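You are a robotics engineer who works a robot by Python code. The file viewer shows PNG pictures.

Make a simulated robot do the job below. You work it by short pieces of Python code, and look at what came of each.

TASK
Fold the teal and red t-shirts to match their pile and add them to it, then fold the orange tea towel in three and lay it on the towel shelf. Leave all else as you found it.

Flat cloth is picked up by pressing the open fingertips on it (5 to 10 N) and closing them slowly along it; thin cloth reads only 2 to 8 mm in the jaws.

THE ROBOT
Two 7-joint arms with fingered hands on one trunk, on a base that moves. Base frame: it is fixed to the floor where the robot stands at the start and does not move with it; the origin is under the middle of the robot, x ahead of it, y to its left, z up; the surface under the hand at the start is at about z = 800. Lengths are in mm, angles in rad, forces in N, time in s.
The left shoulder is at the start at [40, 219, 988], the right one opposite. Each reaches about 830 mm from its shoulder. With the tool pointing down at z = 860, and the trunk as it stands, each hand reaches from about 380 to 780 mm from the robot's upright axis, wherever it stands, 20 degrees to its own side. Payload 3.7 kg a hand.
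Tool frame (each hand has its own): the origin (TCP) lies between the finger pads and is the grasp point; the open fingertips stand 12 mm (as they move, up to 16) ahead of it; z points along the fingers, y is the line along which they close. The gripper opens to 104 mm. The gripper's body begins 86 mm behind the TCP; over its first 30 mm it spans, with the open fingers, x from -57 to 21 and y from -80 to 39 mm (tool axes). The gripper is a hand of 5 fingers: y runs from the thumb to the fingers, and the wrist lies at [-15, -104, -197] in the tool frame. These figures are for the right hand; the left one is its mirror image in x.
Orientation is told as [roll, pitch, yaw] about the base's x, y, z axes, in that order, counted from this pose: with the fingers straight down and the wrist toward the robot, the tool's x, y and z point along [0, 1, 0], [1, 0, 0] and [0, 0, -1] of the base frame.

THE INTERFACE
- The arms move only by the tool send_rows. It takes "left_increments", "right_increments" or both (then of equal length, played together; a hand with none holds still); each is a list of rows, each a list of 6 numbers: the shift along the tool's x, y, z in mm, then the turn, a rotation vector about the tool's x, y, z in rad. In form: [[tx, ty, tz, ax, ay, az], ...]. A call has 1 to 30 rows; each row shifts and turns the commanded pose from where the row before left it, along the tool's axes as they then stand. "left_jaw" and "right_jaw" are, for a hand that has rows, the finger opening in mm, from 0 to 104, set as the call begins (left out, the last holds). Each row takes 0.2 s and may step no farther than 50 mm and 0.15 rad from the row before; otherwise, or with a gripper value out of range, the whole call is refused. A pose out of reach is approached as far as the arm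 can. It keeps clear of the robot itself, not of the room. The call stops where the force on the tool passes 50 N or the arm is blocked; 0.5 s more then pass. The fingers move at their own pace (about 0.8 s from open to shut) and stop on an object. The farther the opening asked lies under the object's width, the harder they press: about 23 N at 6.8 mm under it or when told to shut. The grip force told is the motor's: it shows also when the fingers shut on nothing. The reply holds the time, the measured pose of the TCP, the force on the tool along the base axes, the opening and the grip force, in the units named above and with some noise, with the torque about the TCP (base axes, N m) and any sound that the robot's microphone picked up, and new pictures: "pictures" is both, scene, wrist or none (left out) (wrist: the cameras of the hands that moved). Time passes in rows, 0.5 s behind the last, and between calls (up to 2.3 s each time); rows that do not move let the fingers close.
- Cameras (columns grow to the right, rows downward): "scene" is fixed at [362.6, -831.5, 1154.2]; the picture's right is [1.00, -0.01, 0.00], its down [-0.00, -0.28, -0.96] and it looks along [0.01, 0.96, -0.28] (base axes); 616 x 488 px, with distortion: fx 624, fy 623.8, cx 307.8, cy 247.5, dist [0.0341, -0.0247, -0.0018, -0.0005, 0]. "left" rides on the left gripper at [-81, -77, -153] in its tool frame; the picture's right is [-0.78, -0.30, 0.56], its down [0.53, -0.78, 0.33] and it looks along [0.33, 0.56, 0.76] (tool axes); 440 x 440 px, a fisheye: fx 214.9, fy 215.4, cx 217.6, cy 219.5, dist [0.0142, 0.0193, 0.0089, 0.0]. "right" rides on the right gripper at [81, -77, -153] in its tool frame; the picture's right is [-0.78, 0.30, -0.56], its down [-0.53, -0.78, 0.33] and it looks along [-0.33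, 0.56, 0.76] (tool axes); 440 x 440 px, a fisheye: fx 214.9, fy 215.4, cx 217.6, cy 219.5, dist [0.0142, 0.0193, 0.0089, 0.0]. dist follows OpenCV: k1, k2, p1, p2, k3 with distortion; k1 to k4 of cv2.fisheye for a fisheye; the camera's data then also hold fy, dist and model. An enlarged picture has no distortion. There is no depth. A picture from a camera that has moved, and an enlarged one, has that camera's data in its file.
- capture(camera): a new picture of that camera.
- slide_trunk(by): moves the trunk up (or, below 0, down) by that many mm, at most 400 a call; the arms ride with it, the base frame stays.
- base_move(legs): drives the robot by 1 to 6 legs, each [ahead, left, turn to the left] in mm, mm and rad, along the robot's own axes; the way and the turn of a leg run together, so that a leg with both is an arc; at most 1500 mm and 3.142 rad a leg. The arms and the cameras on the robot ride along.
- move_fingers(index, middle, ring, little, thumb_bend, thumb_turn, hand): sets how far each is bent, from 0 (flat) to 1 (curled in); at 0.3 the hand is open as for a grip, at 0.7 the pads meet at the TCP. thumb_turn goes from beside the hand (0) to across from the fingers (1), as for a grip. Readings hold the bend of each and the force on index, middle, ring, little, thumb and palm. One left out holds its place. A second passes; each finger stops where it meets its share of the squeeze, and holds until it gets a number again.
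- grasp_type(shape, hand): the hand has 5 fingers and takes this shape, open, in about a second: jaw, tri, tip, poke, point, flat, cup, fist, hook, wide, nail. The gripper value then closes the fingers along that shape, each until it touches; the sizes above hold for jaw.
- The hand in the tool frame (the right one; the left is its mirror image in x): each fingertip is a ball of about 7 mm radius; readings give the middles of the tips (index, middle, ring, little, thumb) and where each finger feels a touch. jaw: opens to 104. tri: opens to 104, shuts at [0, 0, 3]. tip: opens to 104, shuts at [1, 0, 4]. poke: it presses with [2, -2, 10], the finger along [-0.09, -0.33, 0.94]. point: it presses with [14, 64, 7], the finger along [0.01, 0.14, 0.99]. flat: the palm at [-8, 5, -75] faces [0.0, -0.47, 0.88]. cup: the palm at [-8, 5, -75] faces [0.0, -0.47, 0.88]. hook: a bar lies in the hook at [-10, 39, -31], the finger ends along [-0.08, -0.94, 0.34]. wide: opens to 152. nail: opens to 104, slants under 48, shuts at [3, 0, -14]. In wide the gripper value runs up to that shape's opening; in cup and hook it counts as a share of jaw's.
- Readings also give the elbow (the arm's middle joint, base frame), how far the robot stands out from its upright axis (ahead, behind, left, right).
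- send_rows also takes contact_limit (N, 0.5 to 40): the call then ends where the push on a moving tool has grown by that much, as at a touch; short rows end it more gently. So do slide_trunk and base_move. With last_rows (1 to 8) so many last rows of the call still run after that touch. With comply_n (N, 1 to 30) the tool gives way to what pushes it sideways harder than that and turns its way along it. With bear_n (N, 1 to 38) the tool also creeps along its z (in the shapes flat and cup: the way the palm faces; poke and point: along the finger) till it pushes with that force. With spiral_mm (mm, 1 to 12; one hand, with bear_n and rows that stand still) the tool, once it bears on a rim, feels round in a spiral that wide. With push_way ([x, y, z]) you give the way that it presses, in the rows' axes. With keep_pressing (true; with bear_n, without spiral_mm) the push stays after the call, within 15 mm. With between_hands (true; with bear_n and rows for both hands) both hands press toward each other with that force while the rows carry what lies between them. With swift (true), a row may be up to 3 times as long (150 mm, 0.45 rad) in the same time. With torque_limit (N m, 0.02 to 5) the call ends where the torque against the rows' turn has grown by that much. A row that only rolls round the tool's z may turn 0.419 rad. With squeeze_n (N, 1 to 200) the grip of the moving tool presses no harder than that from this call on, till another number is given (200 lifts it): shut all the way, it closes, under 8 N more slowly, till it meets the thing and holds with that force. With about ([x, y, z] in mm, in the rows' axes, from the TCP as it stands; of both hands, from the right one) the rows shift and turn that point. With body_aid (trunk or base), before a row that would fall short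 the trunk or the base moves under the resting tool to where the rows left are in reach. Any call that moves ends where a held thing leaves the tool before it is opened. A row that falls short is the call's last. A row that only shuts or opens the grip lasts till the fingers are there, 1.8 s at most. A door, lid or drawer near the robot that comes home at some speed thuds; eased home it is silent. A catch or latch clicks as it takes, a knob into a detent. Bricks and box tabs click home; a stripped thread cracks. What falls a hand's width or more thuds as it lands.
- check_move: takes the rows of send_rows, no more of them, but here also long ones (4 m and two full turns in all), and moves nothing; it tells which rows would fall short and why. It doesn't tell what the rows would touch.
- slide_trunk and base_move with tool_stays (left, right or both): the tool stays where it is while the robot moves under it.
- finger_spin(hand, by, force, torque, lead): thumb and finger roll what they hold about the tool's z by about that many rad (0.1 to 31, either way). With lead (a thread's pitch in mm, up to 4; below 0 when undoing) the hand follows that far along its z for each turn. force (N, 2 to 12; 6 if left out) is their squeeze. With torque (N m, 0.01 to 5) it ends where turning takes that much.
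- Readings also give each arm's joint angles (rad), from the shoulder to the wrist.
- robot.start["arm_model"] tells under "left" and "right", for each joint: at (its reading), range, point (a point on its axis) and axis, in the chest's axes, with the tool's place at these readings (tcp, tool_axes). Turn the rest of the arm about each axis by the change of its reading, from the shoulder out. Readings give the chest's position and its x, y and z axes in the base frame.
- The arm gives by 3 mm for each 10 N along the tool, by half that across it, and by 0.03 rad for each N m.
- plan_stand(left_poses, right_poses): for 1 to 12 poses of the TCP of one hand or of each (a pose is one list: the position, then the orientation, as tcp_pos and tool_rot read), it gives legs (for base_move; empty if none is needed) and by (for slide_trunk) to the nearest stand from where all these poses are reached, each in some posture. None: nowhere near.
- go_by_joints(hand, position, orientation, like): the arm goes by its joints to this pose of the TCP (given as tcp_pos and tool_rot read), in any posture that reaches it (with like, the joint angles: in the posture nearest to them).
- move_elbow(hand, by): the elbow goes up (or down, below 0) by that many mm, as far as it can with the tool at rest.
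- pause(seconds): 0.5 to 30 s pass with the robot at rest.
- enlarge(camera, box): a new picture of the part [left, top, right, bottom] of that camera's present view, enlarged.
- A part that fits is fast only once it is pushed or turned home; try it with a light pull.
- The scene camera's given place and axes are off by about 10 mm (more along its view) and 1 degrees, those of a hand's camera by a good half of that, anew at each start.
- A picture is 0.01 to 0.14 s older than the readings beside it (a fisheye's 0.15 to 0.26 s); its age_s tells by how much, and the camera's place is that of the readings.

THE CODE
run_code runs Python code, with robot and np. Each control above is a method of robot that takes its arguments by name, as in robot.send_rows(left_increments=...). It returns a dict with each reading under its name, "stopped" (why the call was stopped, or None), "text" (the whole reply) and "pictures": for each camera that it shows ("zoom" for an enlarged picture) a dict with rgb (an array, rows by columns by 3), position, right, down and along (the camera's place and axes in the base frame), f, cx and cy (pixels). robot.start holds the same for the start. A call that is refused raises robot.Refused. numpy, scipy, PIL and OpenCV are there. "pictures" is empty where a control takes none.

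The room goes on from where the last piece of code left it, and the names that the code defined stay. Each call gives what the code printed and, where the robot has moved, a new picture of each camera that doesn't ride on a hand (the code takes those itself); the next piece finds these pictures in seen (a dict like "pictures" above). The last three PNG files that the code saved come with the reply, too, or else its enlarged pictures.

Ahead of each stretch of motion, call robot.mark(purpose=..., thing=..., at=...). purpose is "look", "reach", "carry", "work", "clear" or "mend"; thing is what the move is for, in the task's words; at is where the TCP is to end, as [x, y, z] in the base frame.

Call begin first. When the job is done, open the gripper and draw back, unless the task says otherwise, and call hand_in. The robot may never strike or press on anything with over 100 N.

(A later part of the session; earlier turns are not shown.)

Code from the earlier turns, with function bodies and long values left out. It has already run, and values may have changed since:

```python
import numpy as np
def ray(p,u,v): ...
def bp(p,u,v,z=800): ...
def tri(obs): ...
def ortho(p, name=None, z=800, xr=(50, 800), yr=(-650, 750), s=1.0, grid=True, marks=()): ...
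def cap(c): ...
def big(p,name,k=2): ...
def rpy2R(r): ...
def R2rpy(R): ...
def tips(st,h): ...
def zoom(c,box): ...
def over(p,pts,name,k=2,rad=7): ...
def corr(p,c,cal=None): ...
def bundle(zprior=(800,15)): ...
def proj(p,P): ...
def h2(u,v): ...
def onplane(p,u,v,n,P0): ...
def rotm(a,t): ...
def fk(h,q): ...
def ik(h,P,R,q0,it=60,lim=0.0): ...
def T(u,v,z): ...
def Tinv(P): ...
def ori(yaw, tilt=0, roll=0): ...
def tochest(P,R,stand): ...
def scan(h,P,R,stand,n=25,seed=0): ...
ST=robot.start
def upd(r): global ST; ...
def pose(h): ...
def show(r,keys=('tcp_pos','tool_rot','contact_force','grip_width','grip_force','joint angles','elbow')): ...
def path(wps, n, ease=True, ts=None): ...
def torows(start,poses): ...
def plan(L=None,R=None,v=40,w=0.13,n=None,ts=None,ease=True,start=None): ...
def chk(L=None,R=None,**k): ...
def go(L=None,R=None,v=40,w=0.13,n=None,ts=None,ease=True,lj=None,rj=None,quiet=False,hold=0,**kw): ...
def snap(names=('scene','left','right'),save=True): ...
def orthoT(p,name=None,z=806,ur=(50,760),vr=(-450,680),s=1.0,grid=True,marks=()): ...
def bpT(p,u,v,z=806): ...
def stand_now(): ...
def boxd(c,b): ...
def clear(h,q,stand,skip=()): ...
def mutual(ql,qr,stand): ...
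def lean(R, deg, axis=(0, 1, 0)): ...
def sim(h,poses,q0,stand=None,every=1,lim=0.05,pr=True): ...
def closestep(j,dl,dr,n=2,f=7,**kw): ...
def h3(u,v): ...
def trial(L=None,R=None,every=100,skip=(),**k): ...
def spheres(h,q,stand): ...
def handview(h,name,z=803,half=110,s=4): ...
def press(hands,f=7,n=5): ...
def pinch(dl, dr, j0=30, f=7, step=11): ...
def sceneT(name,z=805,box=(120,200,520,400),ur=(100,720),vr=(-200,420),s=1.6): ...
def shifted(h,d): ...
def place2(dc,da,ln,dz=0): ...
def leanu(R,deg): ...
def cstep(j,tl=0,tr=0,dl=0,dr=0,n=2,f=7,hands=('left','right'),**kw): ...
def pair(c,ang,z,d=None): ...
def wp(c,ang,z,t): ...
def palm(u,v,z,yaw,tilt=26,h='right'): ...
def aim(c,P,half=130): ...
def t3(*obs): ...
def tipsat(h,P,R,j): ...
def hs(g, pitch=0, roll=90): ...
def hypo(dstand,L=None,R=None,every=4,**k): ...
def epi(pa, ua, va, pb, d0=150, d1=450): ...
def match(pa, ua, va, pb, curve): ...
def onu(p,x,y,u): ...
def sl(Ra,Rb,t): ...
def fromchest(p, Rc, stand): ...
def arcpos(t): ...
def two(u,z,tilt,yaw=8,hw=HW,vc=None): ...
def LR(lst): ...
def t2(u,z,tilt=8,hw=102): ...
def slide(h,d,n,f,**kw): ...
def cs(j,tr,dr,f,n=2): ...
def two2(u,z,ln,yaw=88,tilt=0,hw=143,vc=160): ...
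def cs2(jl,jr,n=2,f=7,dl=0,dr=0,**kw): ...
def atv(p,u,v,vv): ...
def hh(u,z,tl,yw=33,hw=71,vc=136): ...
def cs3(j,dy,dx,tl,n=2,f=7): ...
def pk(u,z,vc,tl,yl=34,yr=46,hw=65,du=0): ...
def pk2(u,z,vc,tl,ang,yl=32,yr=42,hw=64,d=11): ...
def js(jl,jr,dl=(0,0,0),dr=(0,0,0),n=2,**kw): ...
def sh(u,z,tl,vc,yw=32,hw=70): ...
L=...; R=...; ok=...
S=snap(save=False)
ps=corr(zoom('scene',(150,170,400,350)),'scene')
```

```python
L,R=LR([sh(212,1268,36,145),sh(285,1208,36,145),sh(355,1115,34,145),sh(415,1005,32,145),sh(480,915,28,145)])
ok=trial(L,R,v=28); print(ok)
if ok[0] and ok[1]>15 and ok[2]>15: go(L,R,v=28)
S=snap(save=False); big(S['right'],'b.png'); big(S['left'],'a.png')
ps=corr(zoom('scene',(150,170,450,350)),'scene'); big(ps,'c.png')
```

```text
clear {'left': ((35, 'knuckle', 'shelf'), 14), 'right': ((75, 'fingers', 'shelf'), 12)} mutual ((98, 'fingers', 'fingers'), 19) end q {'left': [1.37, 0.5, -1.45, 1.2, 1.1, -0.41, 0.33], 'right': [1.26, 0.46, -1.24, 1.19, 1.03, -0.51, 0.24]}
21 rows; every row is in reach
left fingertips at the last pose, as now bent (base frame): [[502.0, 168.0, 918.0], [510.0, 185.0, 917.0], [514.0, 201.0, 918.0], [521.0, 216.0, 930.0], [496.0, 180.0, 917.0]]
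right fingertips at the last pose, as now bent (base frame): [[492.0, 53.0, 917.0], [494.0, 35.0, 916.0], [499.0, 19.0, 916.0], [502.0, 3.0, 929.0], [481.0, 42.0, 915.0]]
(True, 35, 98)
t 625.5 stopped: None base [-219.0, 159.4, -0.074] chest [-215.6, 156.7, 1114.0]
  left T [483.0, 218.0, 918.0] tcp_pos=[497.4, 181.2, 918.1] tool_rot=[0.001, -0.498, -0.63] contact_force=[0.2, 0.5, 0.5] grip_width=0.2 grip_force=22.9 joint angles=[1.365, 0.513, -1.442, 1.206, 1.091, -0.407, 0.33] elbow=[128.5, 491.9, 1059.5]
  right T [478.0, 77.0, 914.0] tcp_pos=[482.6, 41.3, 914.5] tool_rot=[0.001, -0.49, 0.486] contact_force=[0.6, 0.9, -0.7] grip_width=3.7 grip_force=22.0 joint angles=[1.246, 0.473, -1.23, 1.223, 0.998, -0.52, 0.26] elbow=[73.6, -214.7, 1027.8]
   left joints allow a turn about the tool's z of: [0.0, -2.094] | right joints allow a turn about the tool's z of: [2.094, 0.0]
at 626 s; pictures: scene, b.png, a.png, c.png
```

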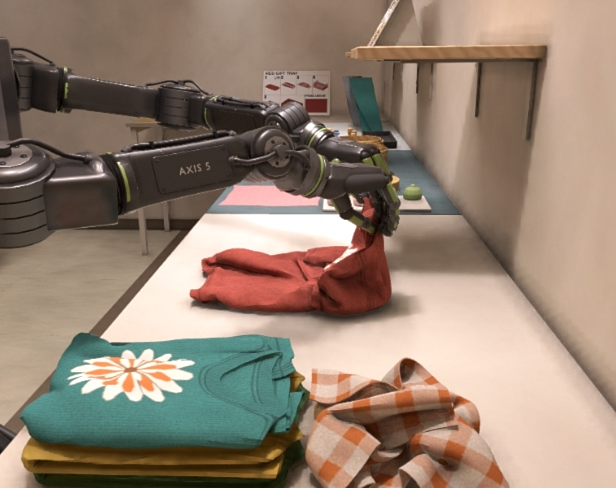

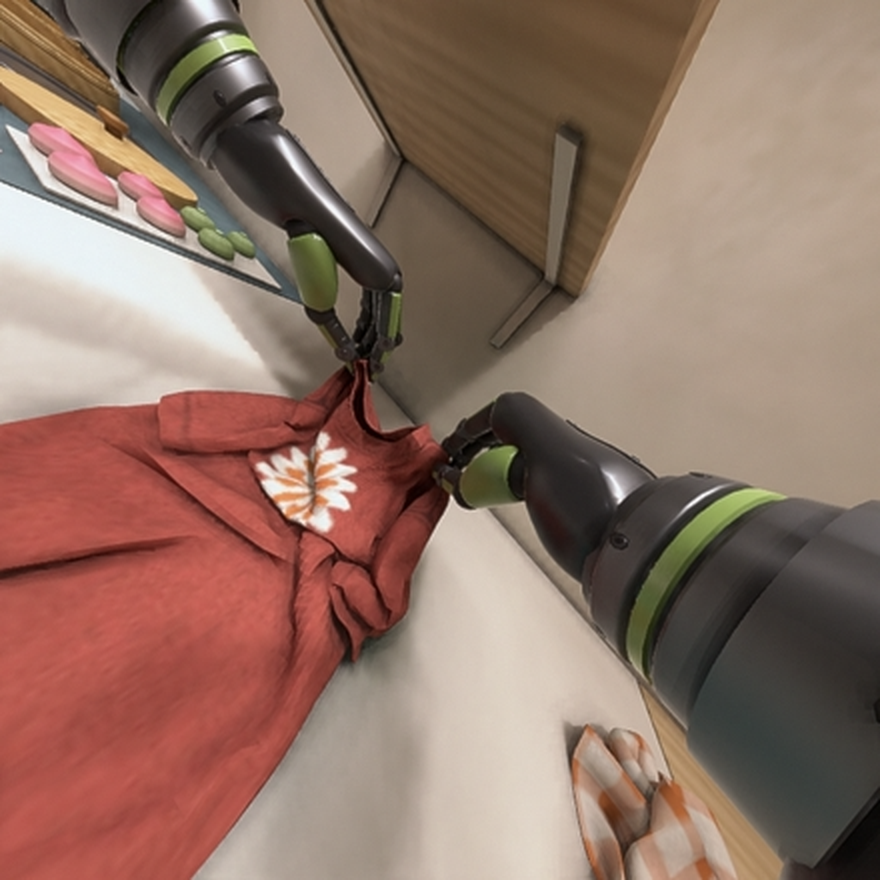

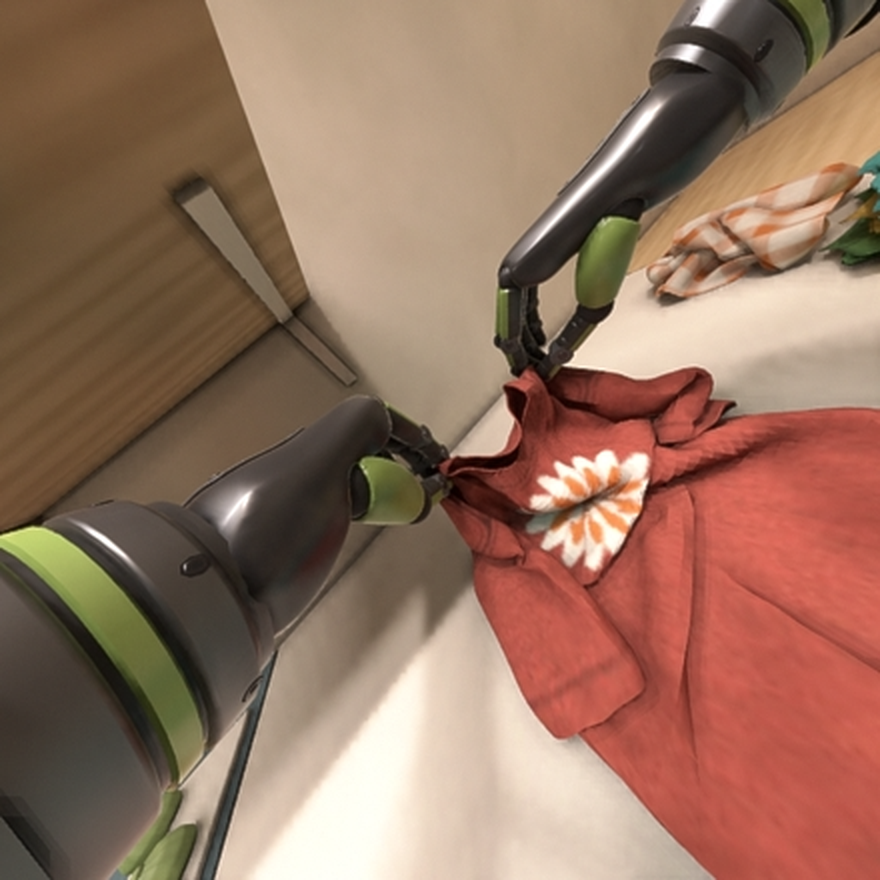

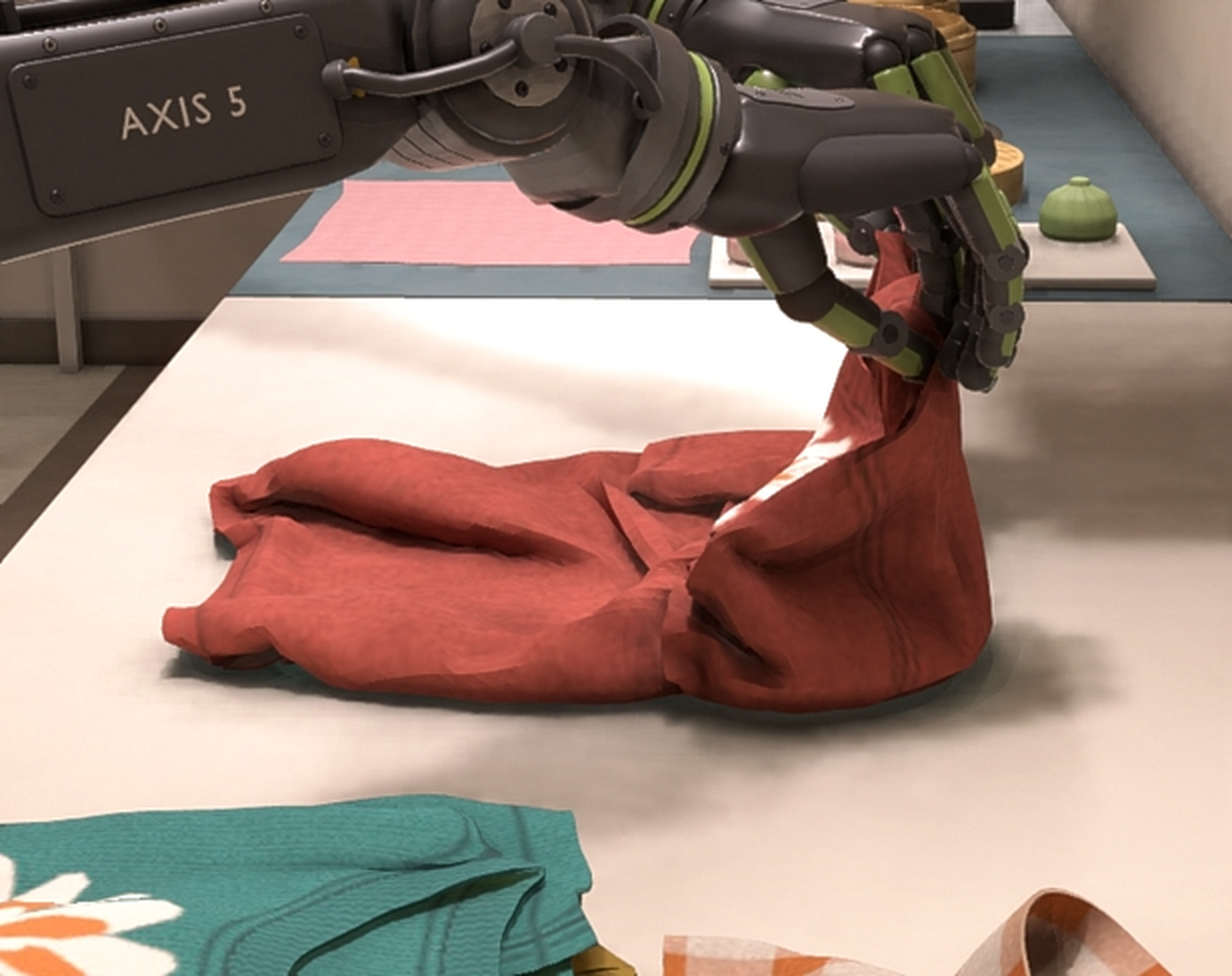

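```python
L,R=LR([sh(520,868,24,145,hw=71),sh(548,835,20,145,hw=72)])
ok=trial(L,R,v=20); print(ok)
if ok[0] and ok[1]>15 and ok[2]>15: 
    go(L,R,v=20,quiet=True)
    L,R=LR([sh(552,838,20,145,hw=76),sh(535,885,18,145,hw=100),sh(440,940,8,145,hw=150,yw=36)])
    ok=trial(L,R,v=22); print(ok)
    if ok[0] and ok[1]>15 and ok[2]>15: go(L,R,v=22,lj=40,rj=40,ts=[0,0.3,0.6,1])
S=snap(save=False)
orthoT(S['left'],'a.png',z=815,ur=(130,620),vr=(-80,380),s=2)
orthoT(S['right'],'b.png',z=815,ur=(130,620),vr=(-80,380),s=2)
ps=corr(zoom('scene',(170,200,450,350)),'scene'); big(ps,'c.png')
```

```text
clear {'left': ((77, 'knuckle', 'table'), 7), 'right': ((76, 'knuckle', 'table'), 7)} mutual ((78, 'cam', 'cam'), 6) end q {'left': [1.33, -0.06, -1.04, 0.05, 1.8, -0.57, -0.97], 'right': [1.32, -0.06, -1.06, 0.08, 1.79, -0.56, -0.93]}
8 rows; left hand would fall short: row 7, 8 (row 7: the arm is stretched; short by 5.0 mm and 0.0 rad; the last pose is in reach with the trunk moved by -50.0 mm; with body_aid the robot looks for a place from which the rows are in reach)
right hand would fall short: row 7, 8 (row 7: the arm is stretched; short by 4.0 mm and 0.0 rad; the last pose is in reach with the trunk moved by -50.0 mm; with body_aid the robot looks for a place from which the rows are in reach)
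left fingertips at the last pose, as now bent (base frame): [[566.0, 162.0, 832.0], [575.0, 179.0, 832.0], [579.0, 196.0, 834.0], [587.0, 210.0, 846.0], [560.0, 174.0, 833.0]]
right fingertips at the last pose, as now bent (base frame): [[562.0, 44.0, 835.0], [563.0, 26.0, 835.0], [568.0, 10.0, 836.0], [573.0, -5.0, 849.0], [550.0, 33.0, 835.0]]
(False, 76, 78)
at 626 s; pictures: scene, a.png, b.png, c.png
```

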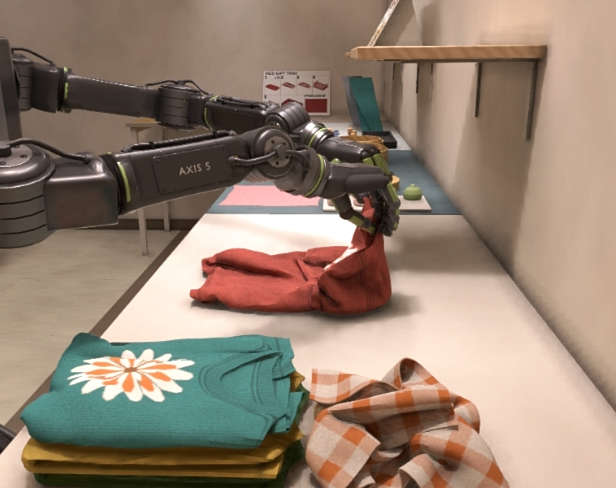

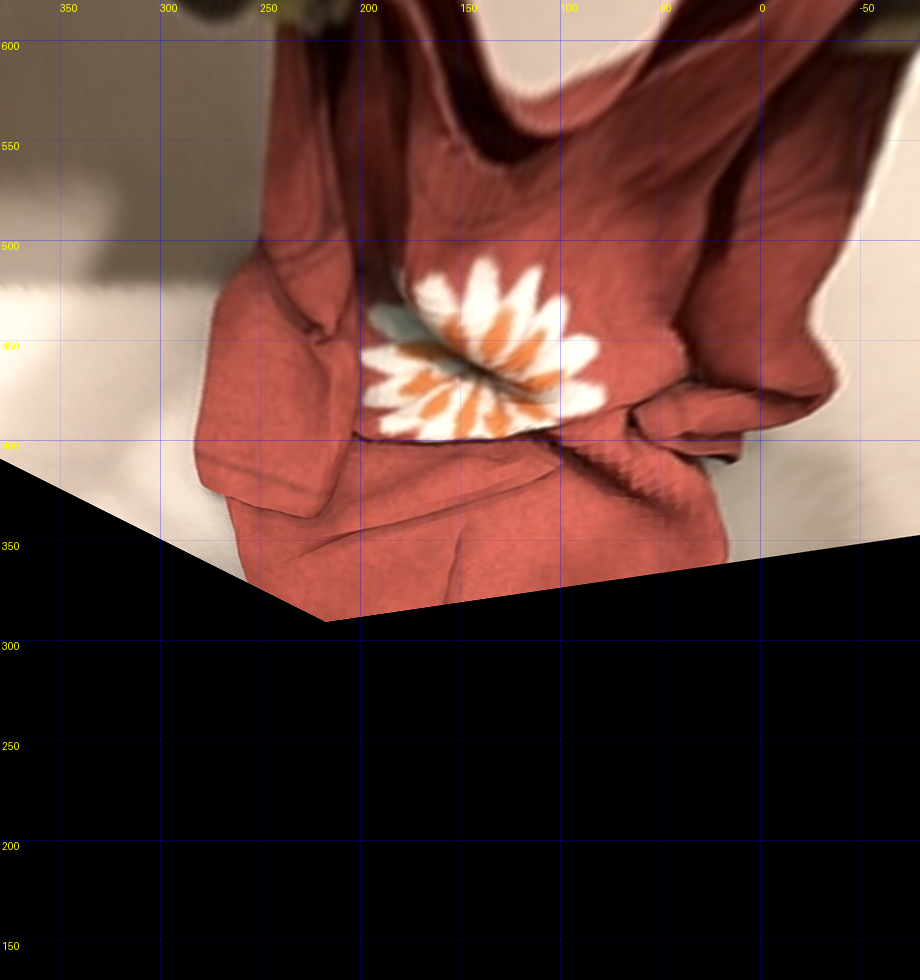

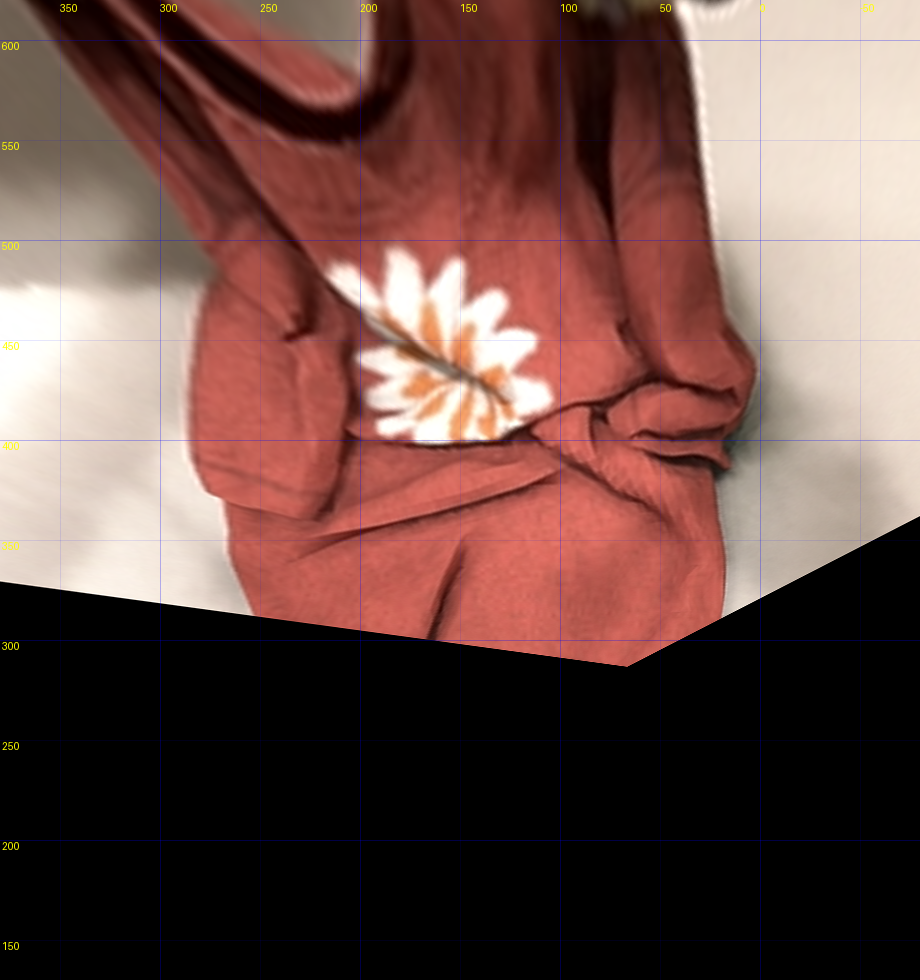

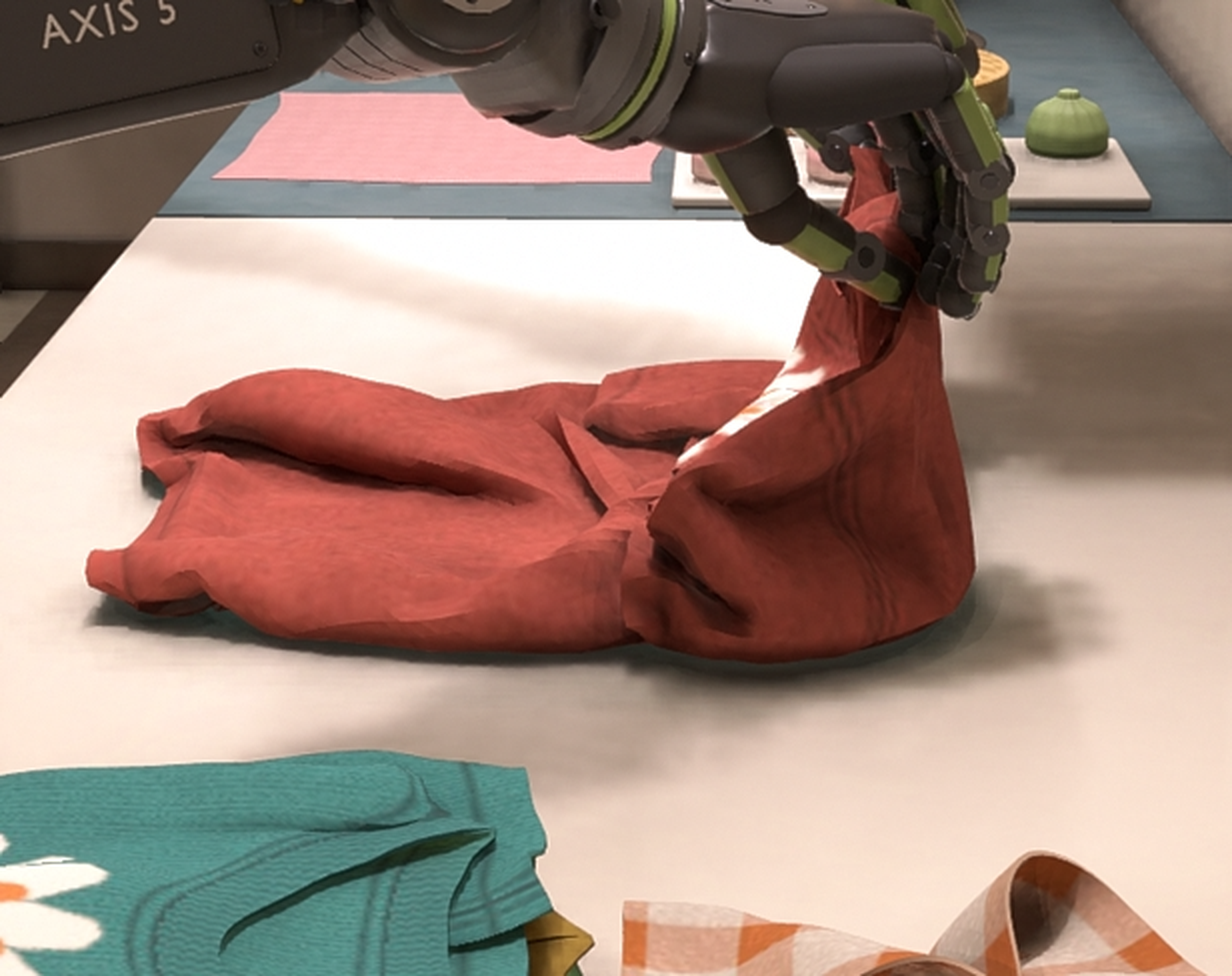

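```python
L,R=LR([sh(512,870,26,145,hw=71),sh(532,840,24,145,hw=72)])
ok=trial(L,R,v=20); print(ok)
if ok[0] and ok[1]>15 and ok[2]>15: 
    go(L,R,v=20,quiet=True)
    L,R=LR([sh(534,846,24,145,hw=76),sh(520,895,20,145,hw=100),sh(440,935,8,145,hw=130,yw=36)])
    ok=trial(L,R,v=22); print(ok)
    if ok[0] and ok[1]>15 and ok[2]>15: go(L,R,v=22,lj=40,rj=40,ts=[0,0.3,0.6,1])
S=snap(save=False)
orthoT(S['left'],'a.png',z=820,ur=(130,620),vr=(-80,380),s=2)
orthoT(S['right'],'b.png',z=820,ur=(130,620),vr=(-80,380),s=2)
ps=corr(zoom('scene',(170,200,450,350)),'scene'); big(ps,'c.png')
```

```text
clear {'left': ((89, 'knuckle', 'table'), 6), 'right': ((86, 'elbow', 'pile'), 4)} mutual ((97, 'cam', 'cam'), 5) end q {'left': [1.27, 0.21, -1.33, 0.58, 1.72, -0.4, -0.53], 'right': [1.23, 0.18, -1.18, 0.57, 1.56, -0.44, -0.5]}
7 rows; every row is in reach
left fingertips at the last pose, as now bent (base frame): [[551.0, 163.0, 838.0], [559.0, 180.0, 838.0], [563.0, 198.0, 839.0], [570.0, 212.0, 851.0], [544.0, 175.0, 838.0]]
right fingertips at the last pose, as now bent (base frame): [[546.0, 45.0, 841.0], [548.0, 28.0, 840.0], [552.0, 11.0, 841.0], [556.0, -4.0, 854.0], [534.0, 34.0, 840.0]]
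(True, 86, 97)
clear {'left': ((30, 'wrist', 'shelf'), 6), 'right': ((90, 'elbow', 'pile'), 0)} mutual ((102, 'cam', 'cam'), 0) end q {'left': [1.53, 0.57, -1.48, 1.17, 1.54, -0.83, -0.04], 'right': [1.43, 0.54, -1.3, 1.17, 1.4, -0.92, -0.03]}
11 rows; every row is in reach
left fingertips at the last pose, as now bent (base frame): [[463.0, 226.0, 934.0], [473.0, 243.0, 934.0], [478.0, 259.0, 937.0], [489.0, 271.0, 950.0], [458.0, 238.0, 937.0]]
right fingertips at the last pose, as now bent (base frame): [[447.0, -5.0, 932.0], [451.0, -22.0, 933.0], [457.0, -39.0, 935.0], [465.0, -51.0, 948.0], [437.0, -17.0, 935.0]]
(True, 30, 102)
t 633.4 stopped: None base [-219.0, 159.4, -0.074] chest [-214.9, 156.3, 1111.7]
  left T [441.0, 272.0, 938.0] tcp_pos=[460.1, 238.3, 937.5] tool_rot=[-0.002, -0.13, -0.7] contact_force=[0.1, 0.7, 0.2] grip_width=40.8 grip_force=0.1 joint angles=[1.541, 0.557, -1.484, 1.164, 1.541, -0.848, -0.03] elbow=[124.9, 502.2, 1105.8]
  right T [437.0, 16.0, 935.0] tcp_pos=[437.3, -16.5, 934.7] tool_rot=[0.004, -0.141, 0.552] contact_force=[0.1, -0.2, -0.6] grip_width=40.0 grip_force=0.1 joint angles=[1.457, 0.55, -1.339, 1.194, 1.419, -0.904, -0.002] elbow=[70.3, -232.7, 1087.5]
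   left joints allow a turn about the tool's z of: [0.698, -2.094] | right joints allow a turn about the tool's z of: [2.094, -0.698]
at 633 s; pictures: scene, a.png, b.png, c.png
```

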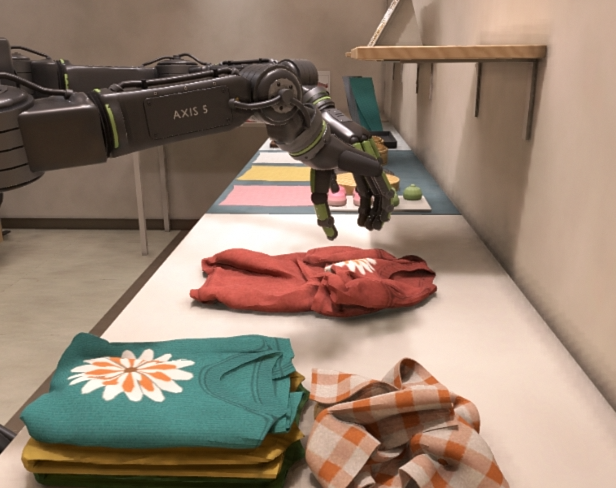

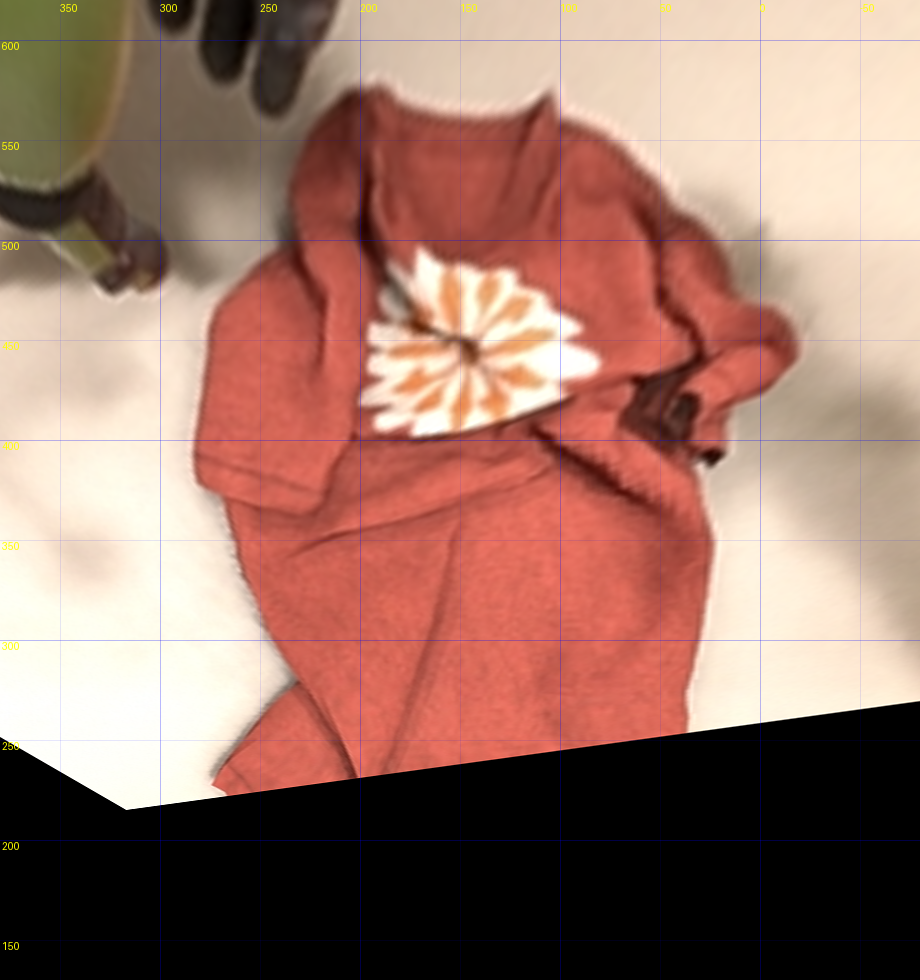

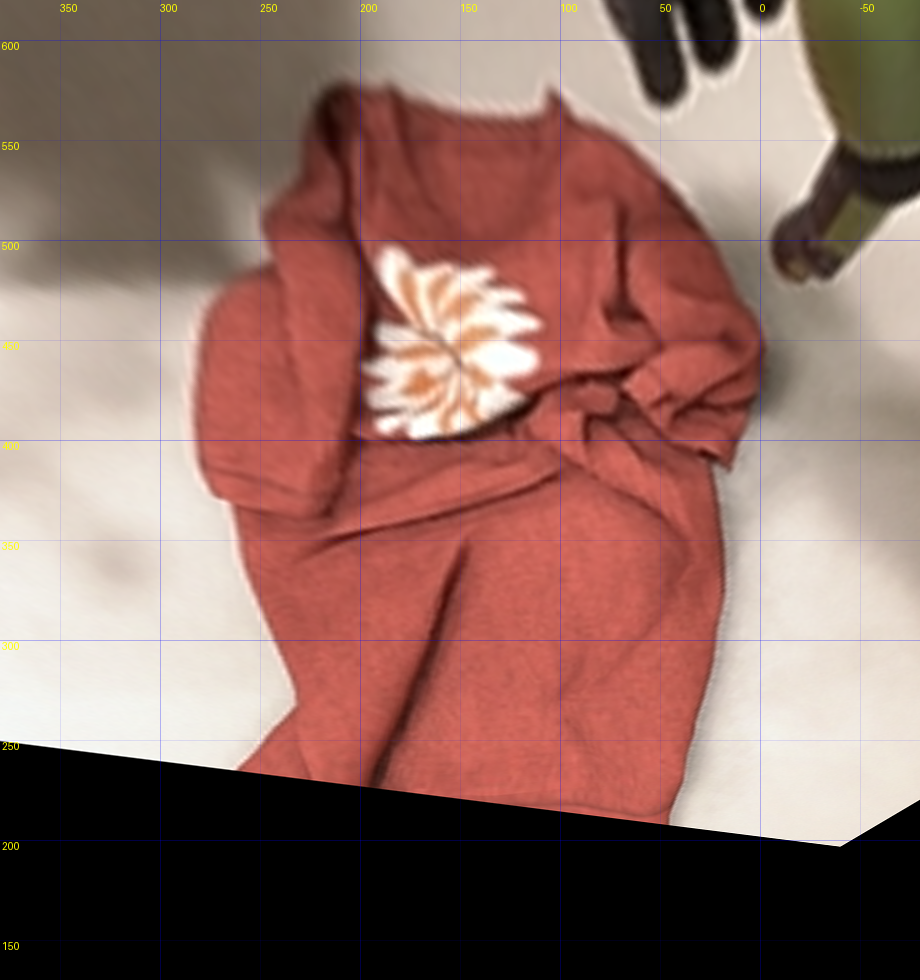

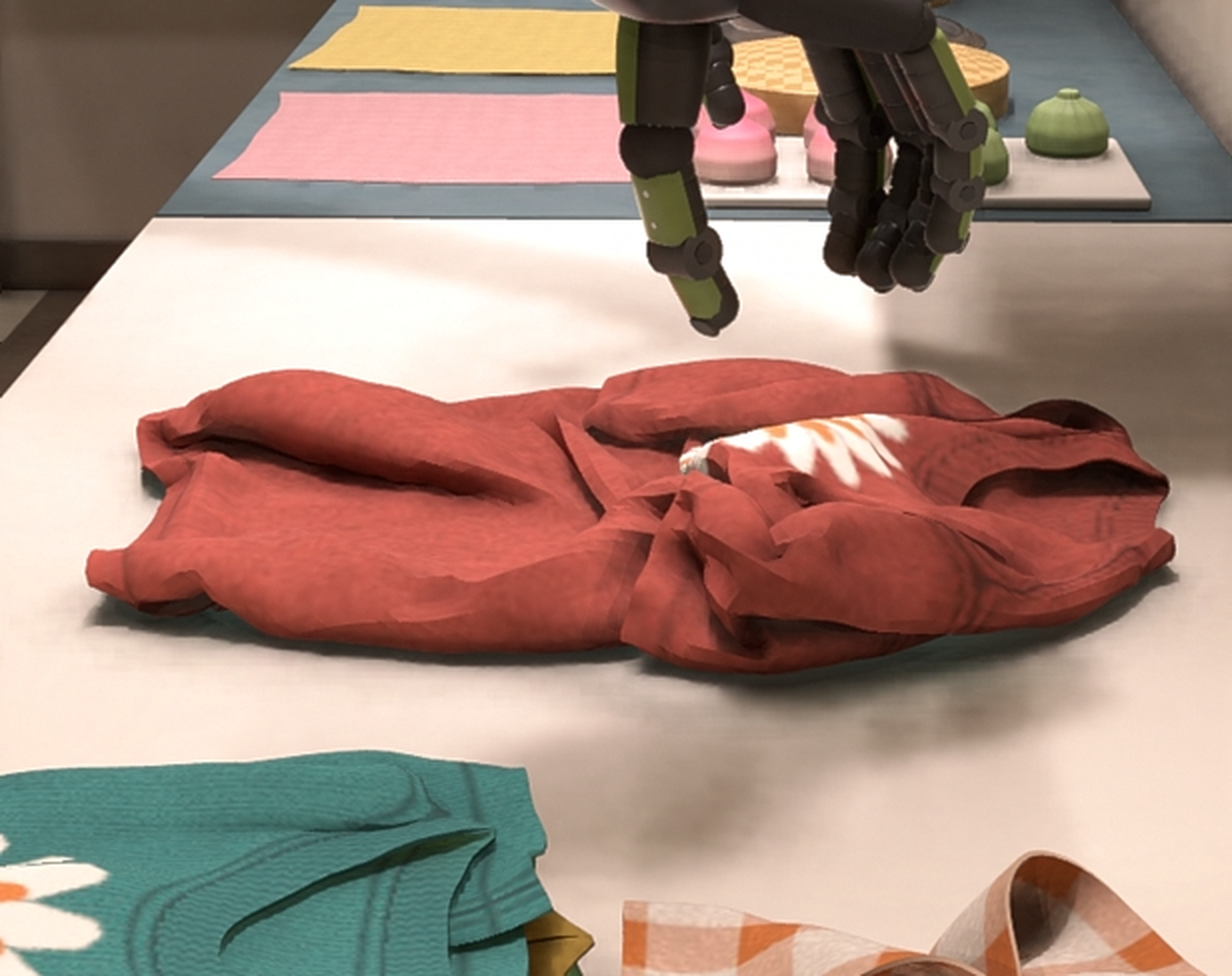

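```python
import inspect
show(ST) if callable(show) else None
```

```text
t 633.4 stopped: None base [-219.0, 159.4, -0.074] chest [-214.9, 156.3, 1111.7]
  left T [441.0, 272.0, 938.0] tcp_pos=[460.1, 238.3, 937.5] tool_rot=[-0.002, -0.13, -0.7] contact_force=[0.1, 0.7, 0.2] grip_width=40.8 grip_force=0.1 joint angles=[1.541, 0.557, -1.484, 1.164, 1.541, -0.848, -0.03] elbow=[124.9, 502.2, 1105.8]
  right T [437.0, 16.0, 935.0] tcp_pos=[437.3, -16.5, 934.7] tool_rot=[0.004, -0.141, 0.552] contact_force=[0.1, -0.2, -0.6] grip_width=40.0 grip_force=0.1 joint angles=[1.457, 0.55, -1.339, 1.194, 1.419, -0.904, -0.002] elbow=[70.3, -232.7, 1087.5]
   left joints allow a turn about the tool's z of: [0.698, -2.094] | right joints allow a turn about the tool's z of: [2.094, -0.698]
at 633 s; pictures: none, as the robot has not moved
```

```python
ps=corr(zoom('scene',(120,200,520,400)),'scene'); big(ps,'s.png')
pl=corr(cap('left'),'left'); pr=corr(cap('right'),'right')
from PIL import Image
Image.fromarray(np.hstack([np.array(Image.fromarray(pl['rgb']).resize((880,880),Image.LANCZOS)),np.array(Image.fromarray(pr['rgb']).resize((880,880),Image.LANCZOS))])).save('h.png')
a=orthoT(pl,'ol.png',z=810,ur=(130,650),vr=(-100,400),s=1.8)
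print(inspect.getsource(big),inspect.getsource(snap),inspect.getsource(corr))
```

```text
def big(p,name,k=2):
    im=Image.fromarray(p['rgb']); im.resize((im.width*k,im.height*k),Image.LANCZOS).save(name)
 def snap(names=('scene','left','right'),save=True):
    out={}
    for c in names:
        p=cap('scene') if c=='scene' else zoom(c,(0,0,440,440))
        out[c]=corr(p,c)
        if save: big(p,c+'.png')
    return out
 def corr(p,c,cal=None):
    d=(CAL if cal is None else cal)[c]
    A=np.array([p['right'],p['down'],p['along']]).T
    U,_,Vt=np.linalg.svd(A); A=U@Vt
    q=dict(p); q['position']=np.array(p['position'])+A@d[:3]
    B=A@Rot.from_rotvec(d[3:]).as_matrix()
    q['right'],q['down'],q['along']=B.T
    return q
at 633 s; pictures: s.png, h.png, ol.png
```

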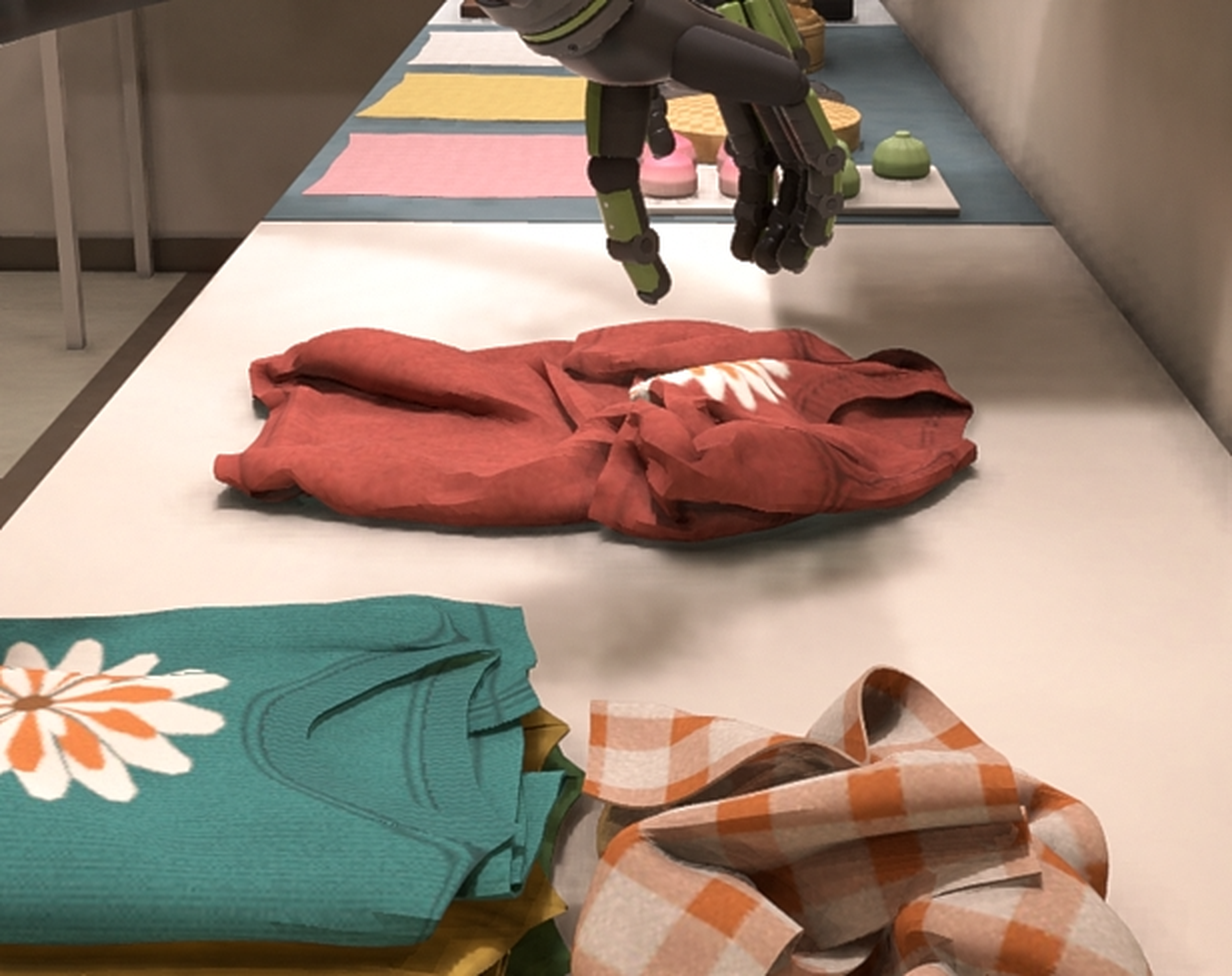

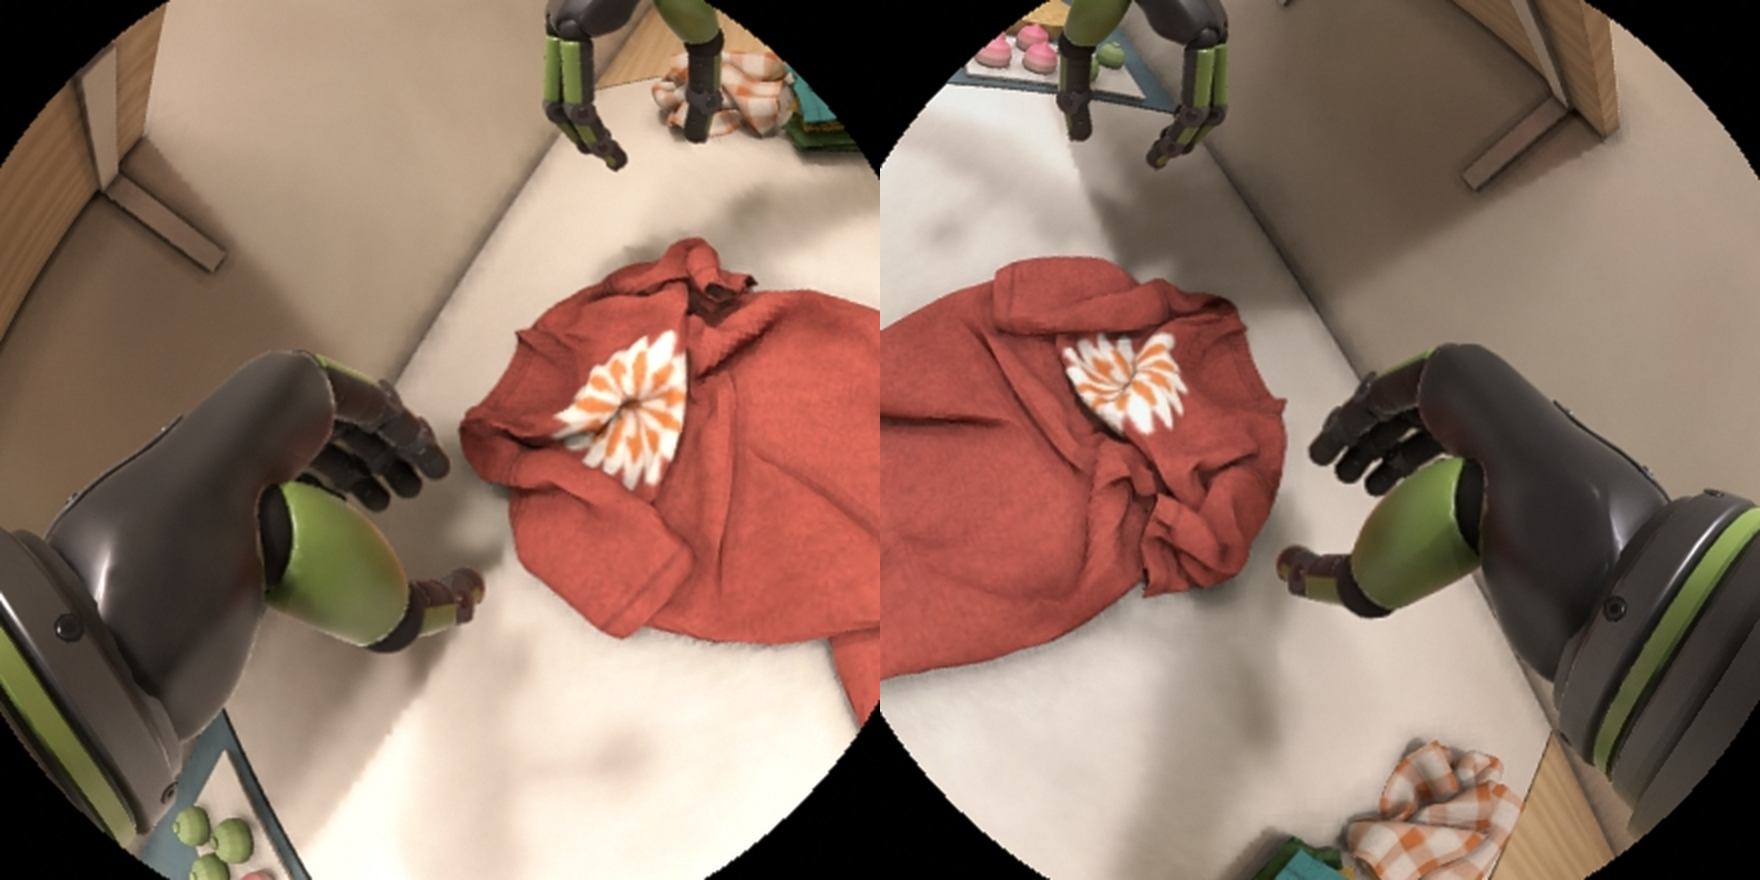

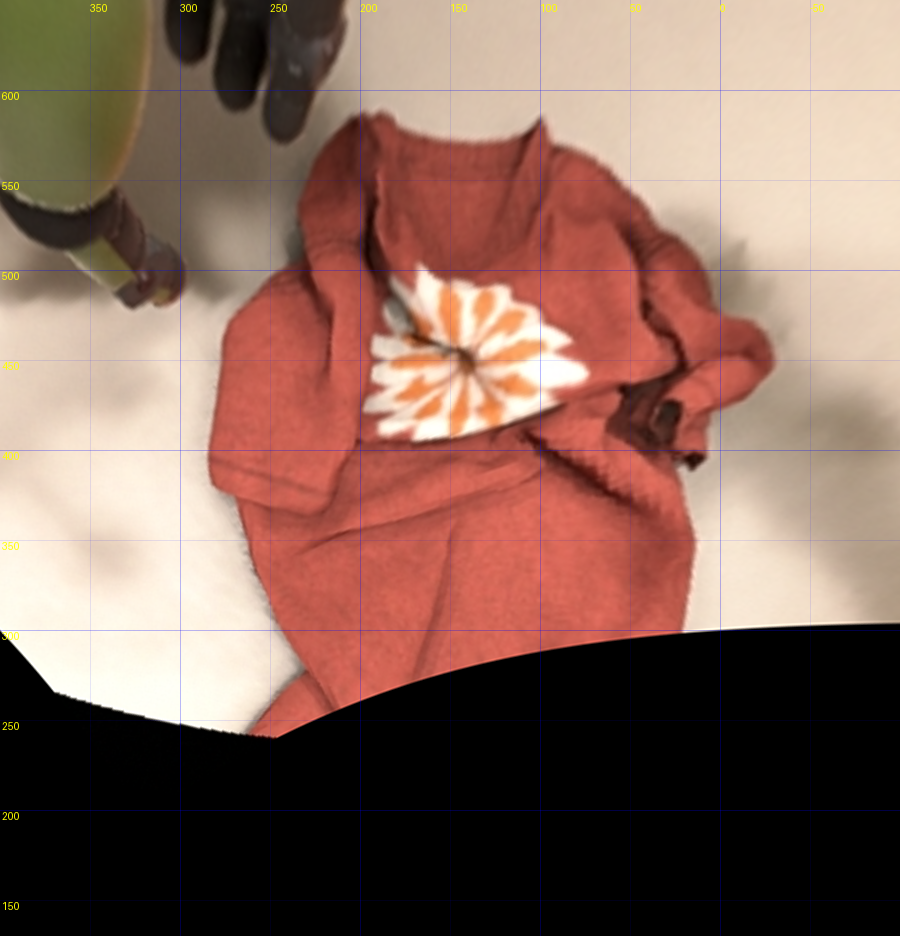

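```python
zr=aim('right',T(430,25,825),45); big(zr,'zr.png')
zs=aim('scene',T(430,25,825),70); big(zs,'zs.png')
zl=aim('left',T(430,25,825),45); big(zl,'zl.png')
print([z['rgb'].shape for z in (zr,zs,zl)])
```

```text
[(440, 440, 3), (488, 616, 3), (440, 440, 3)]
at 633 s; pictures: zr.png, zs.png, zl.png
```

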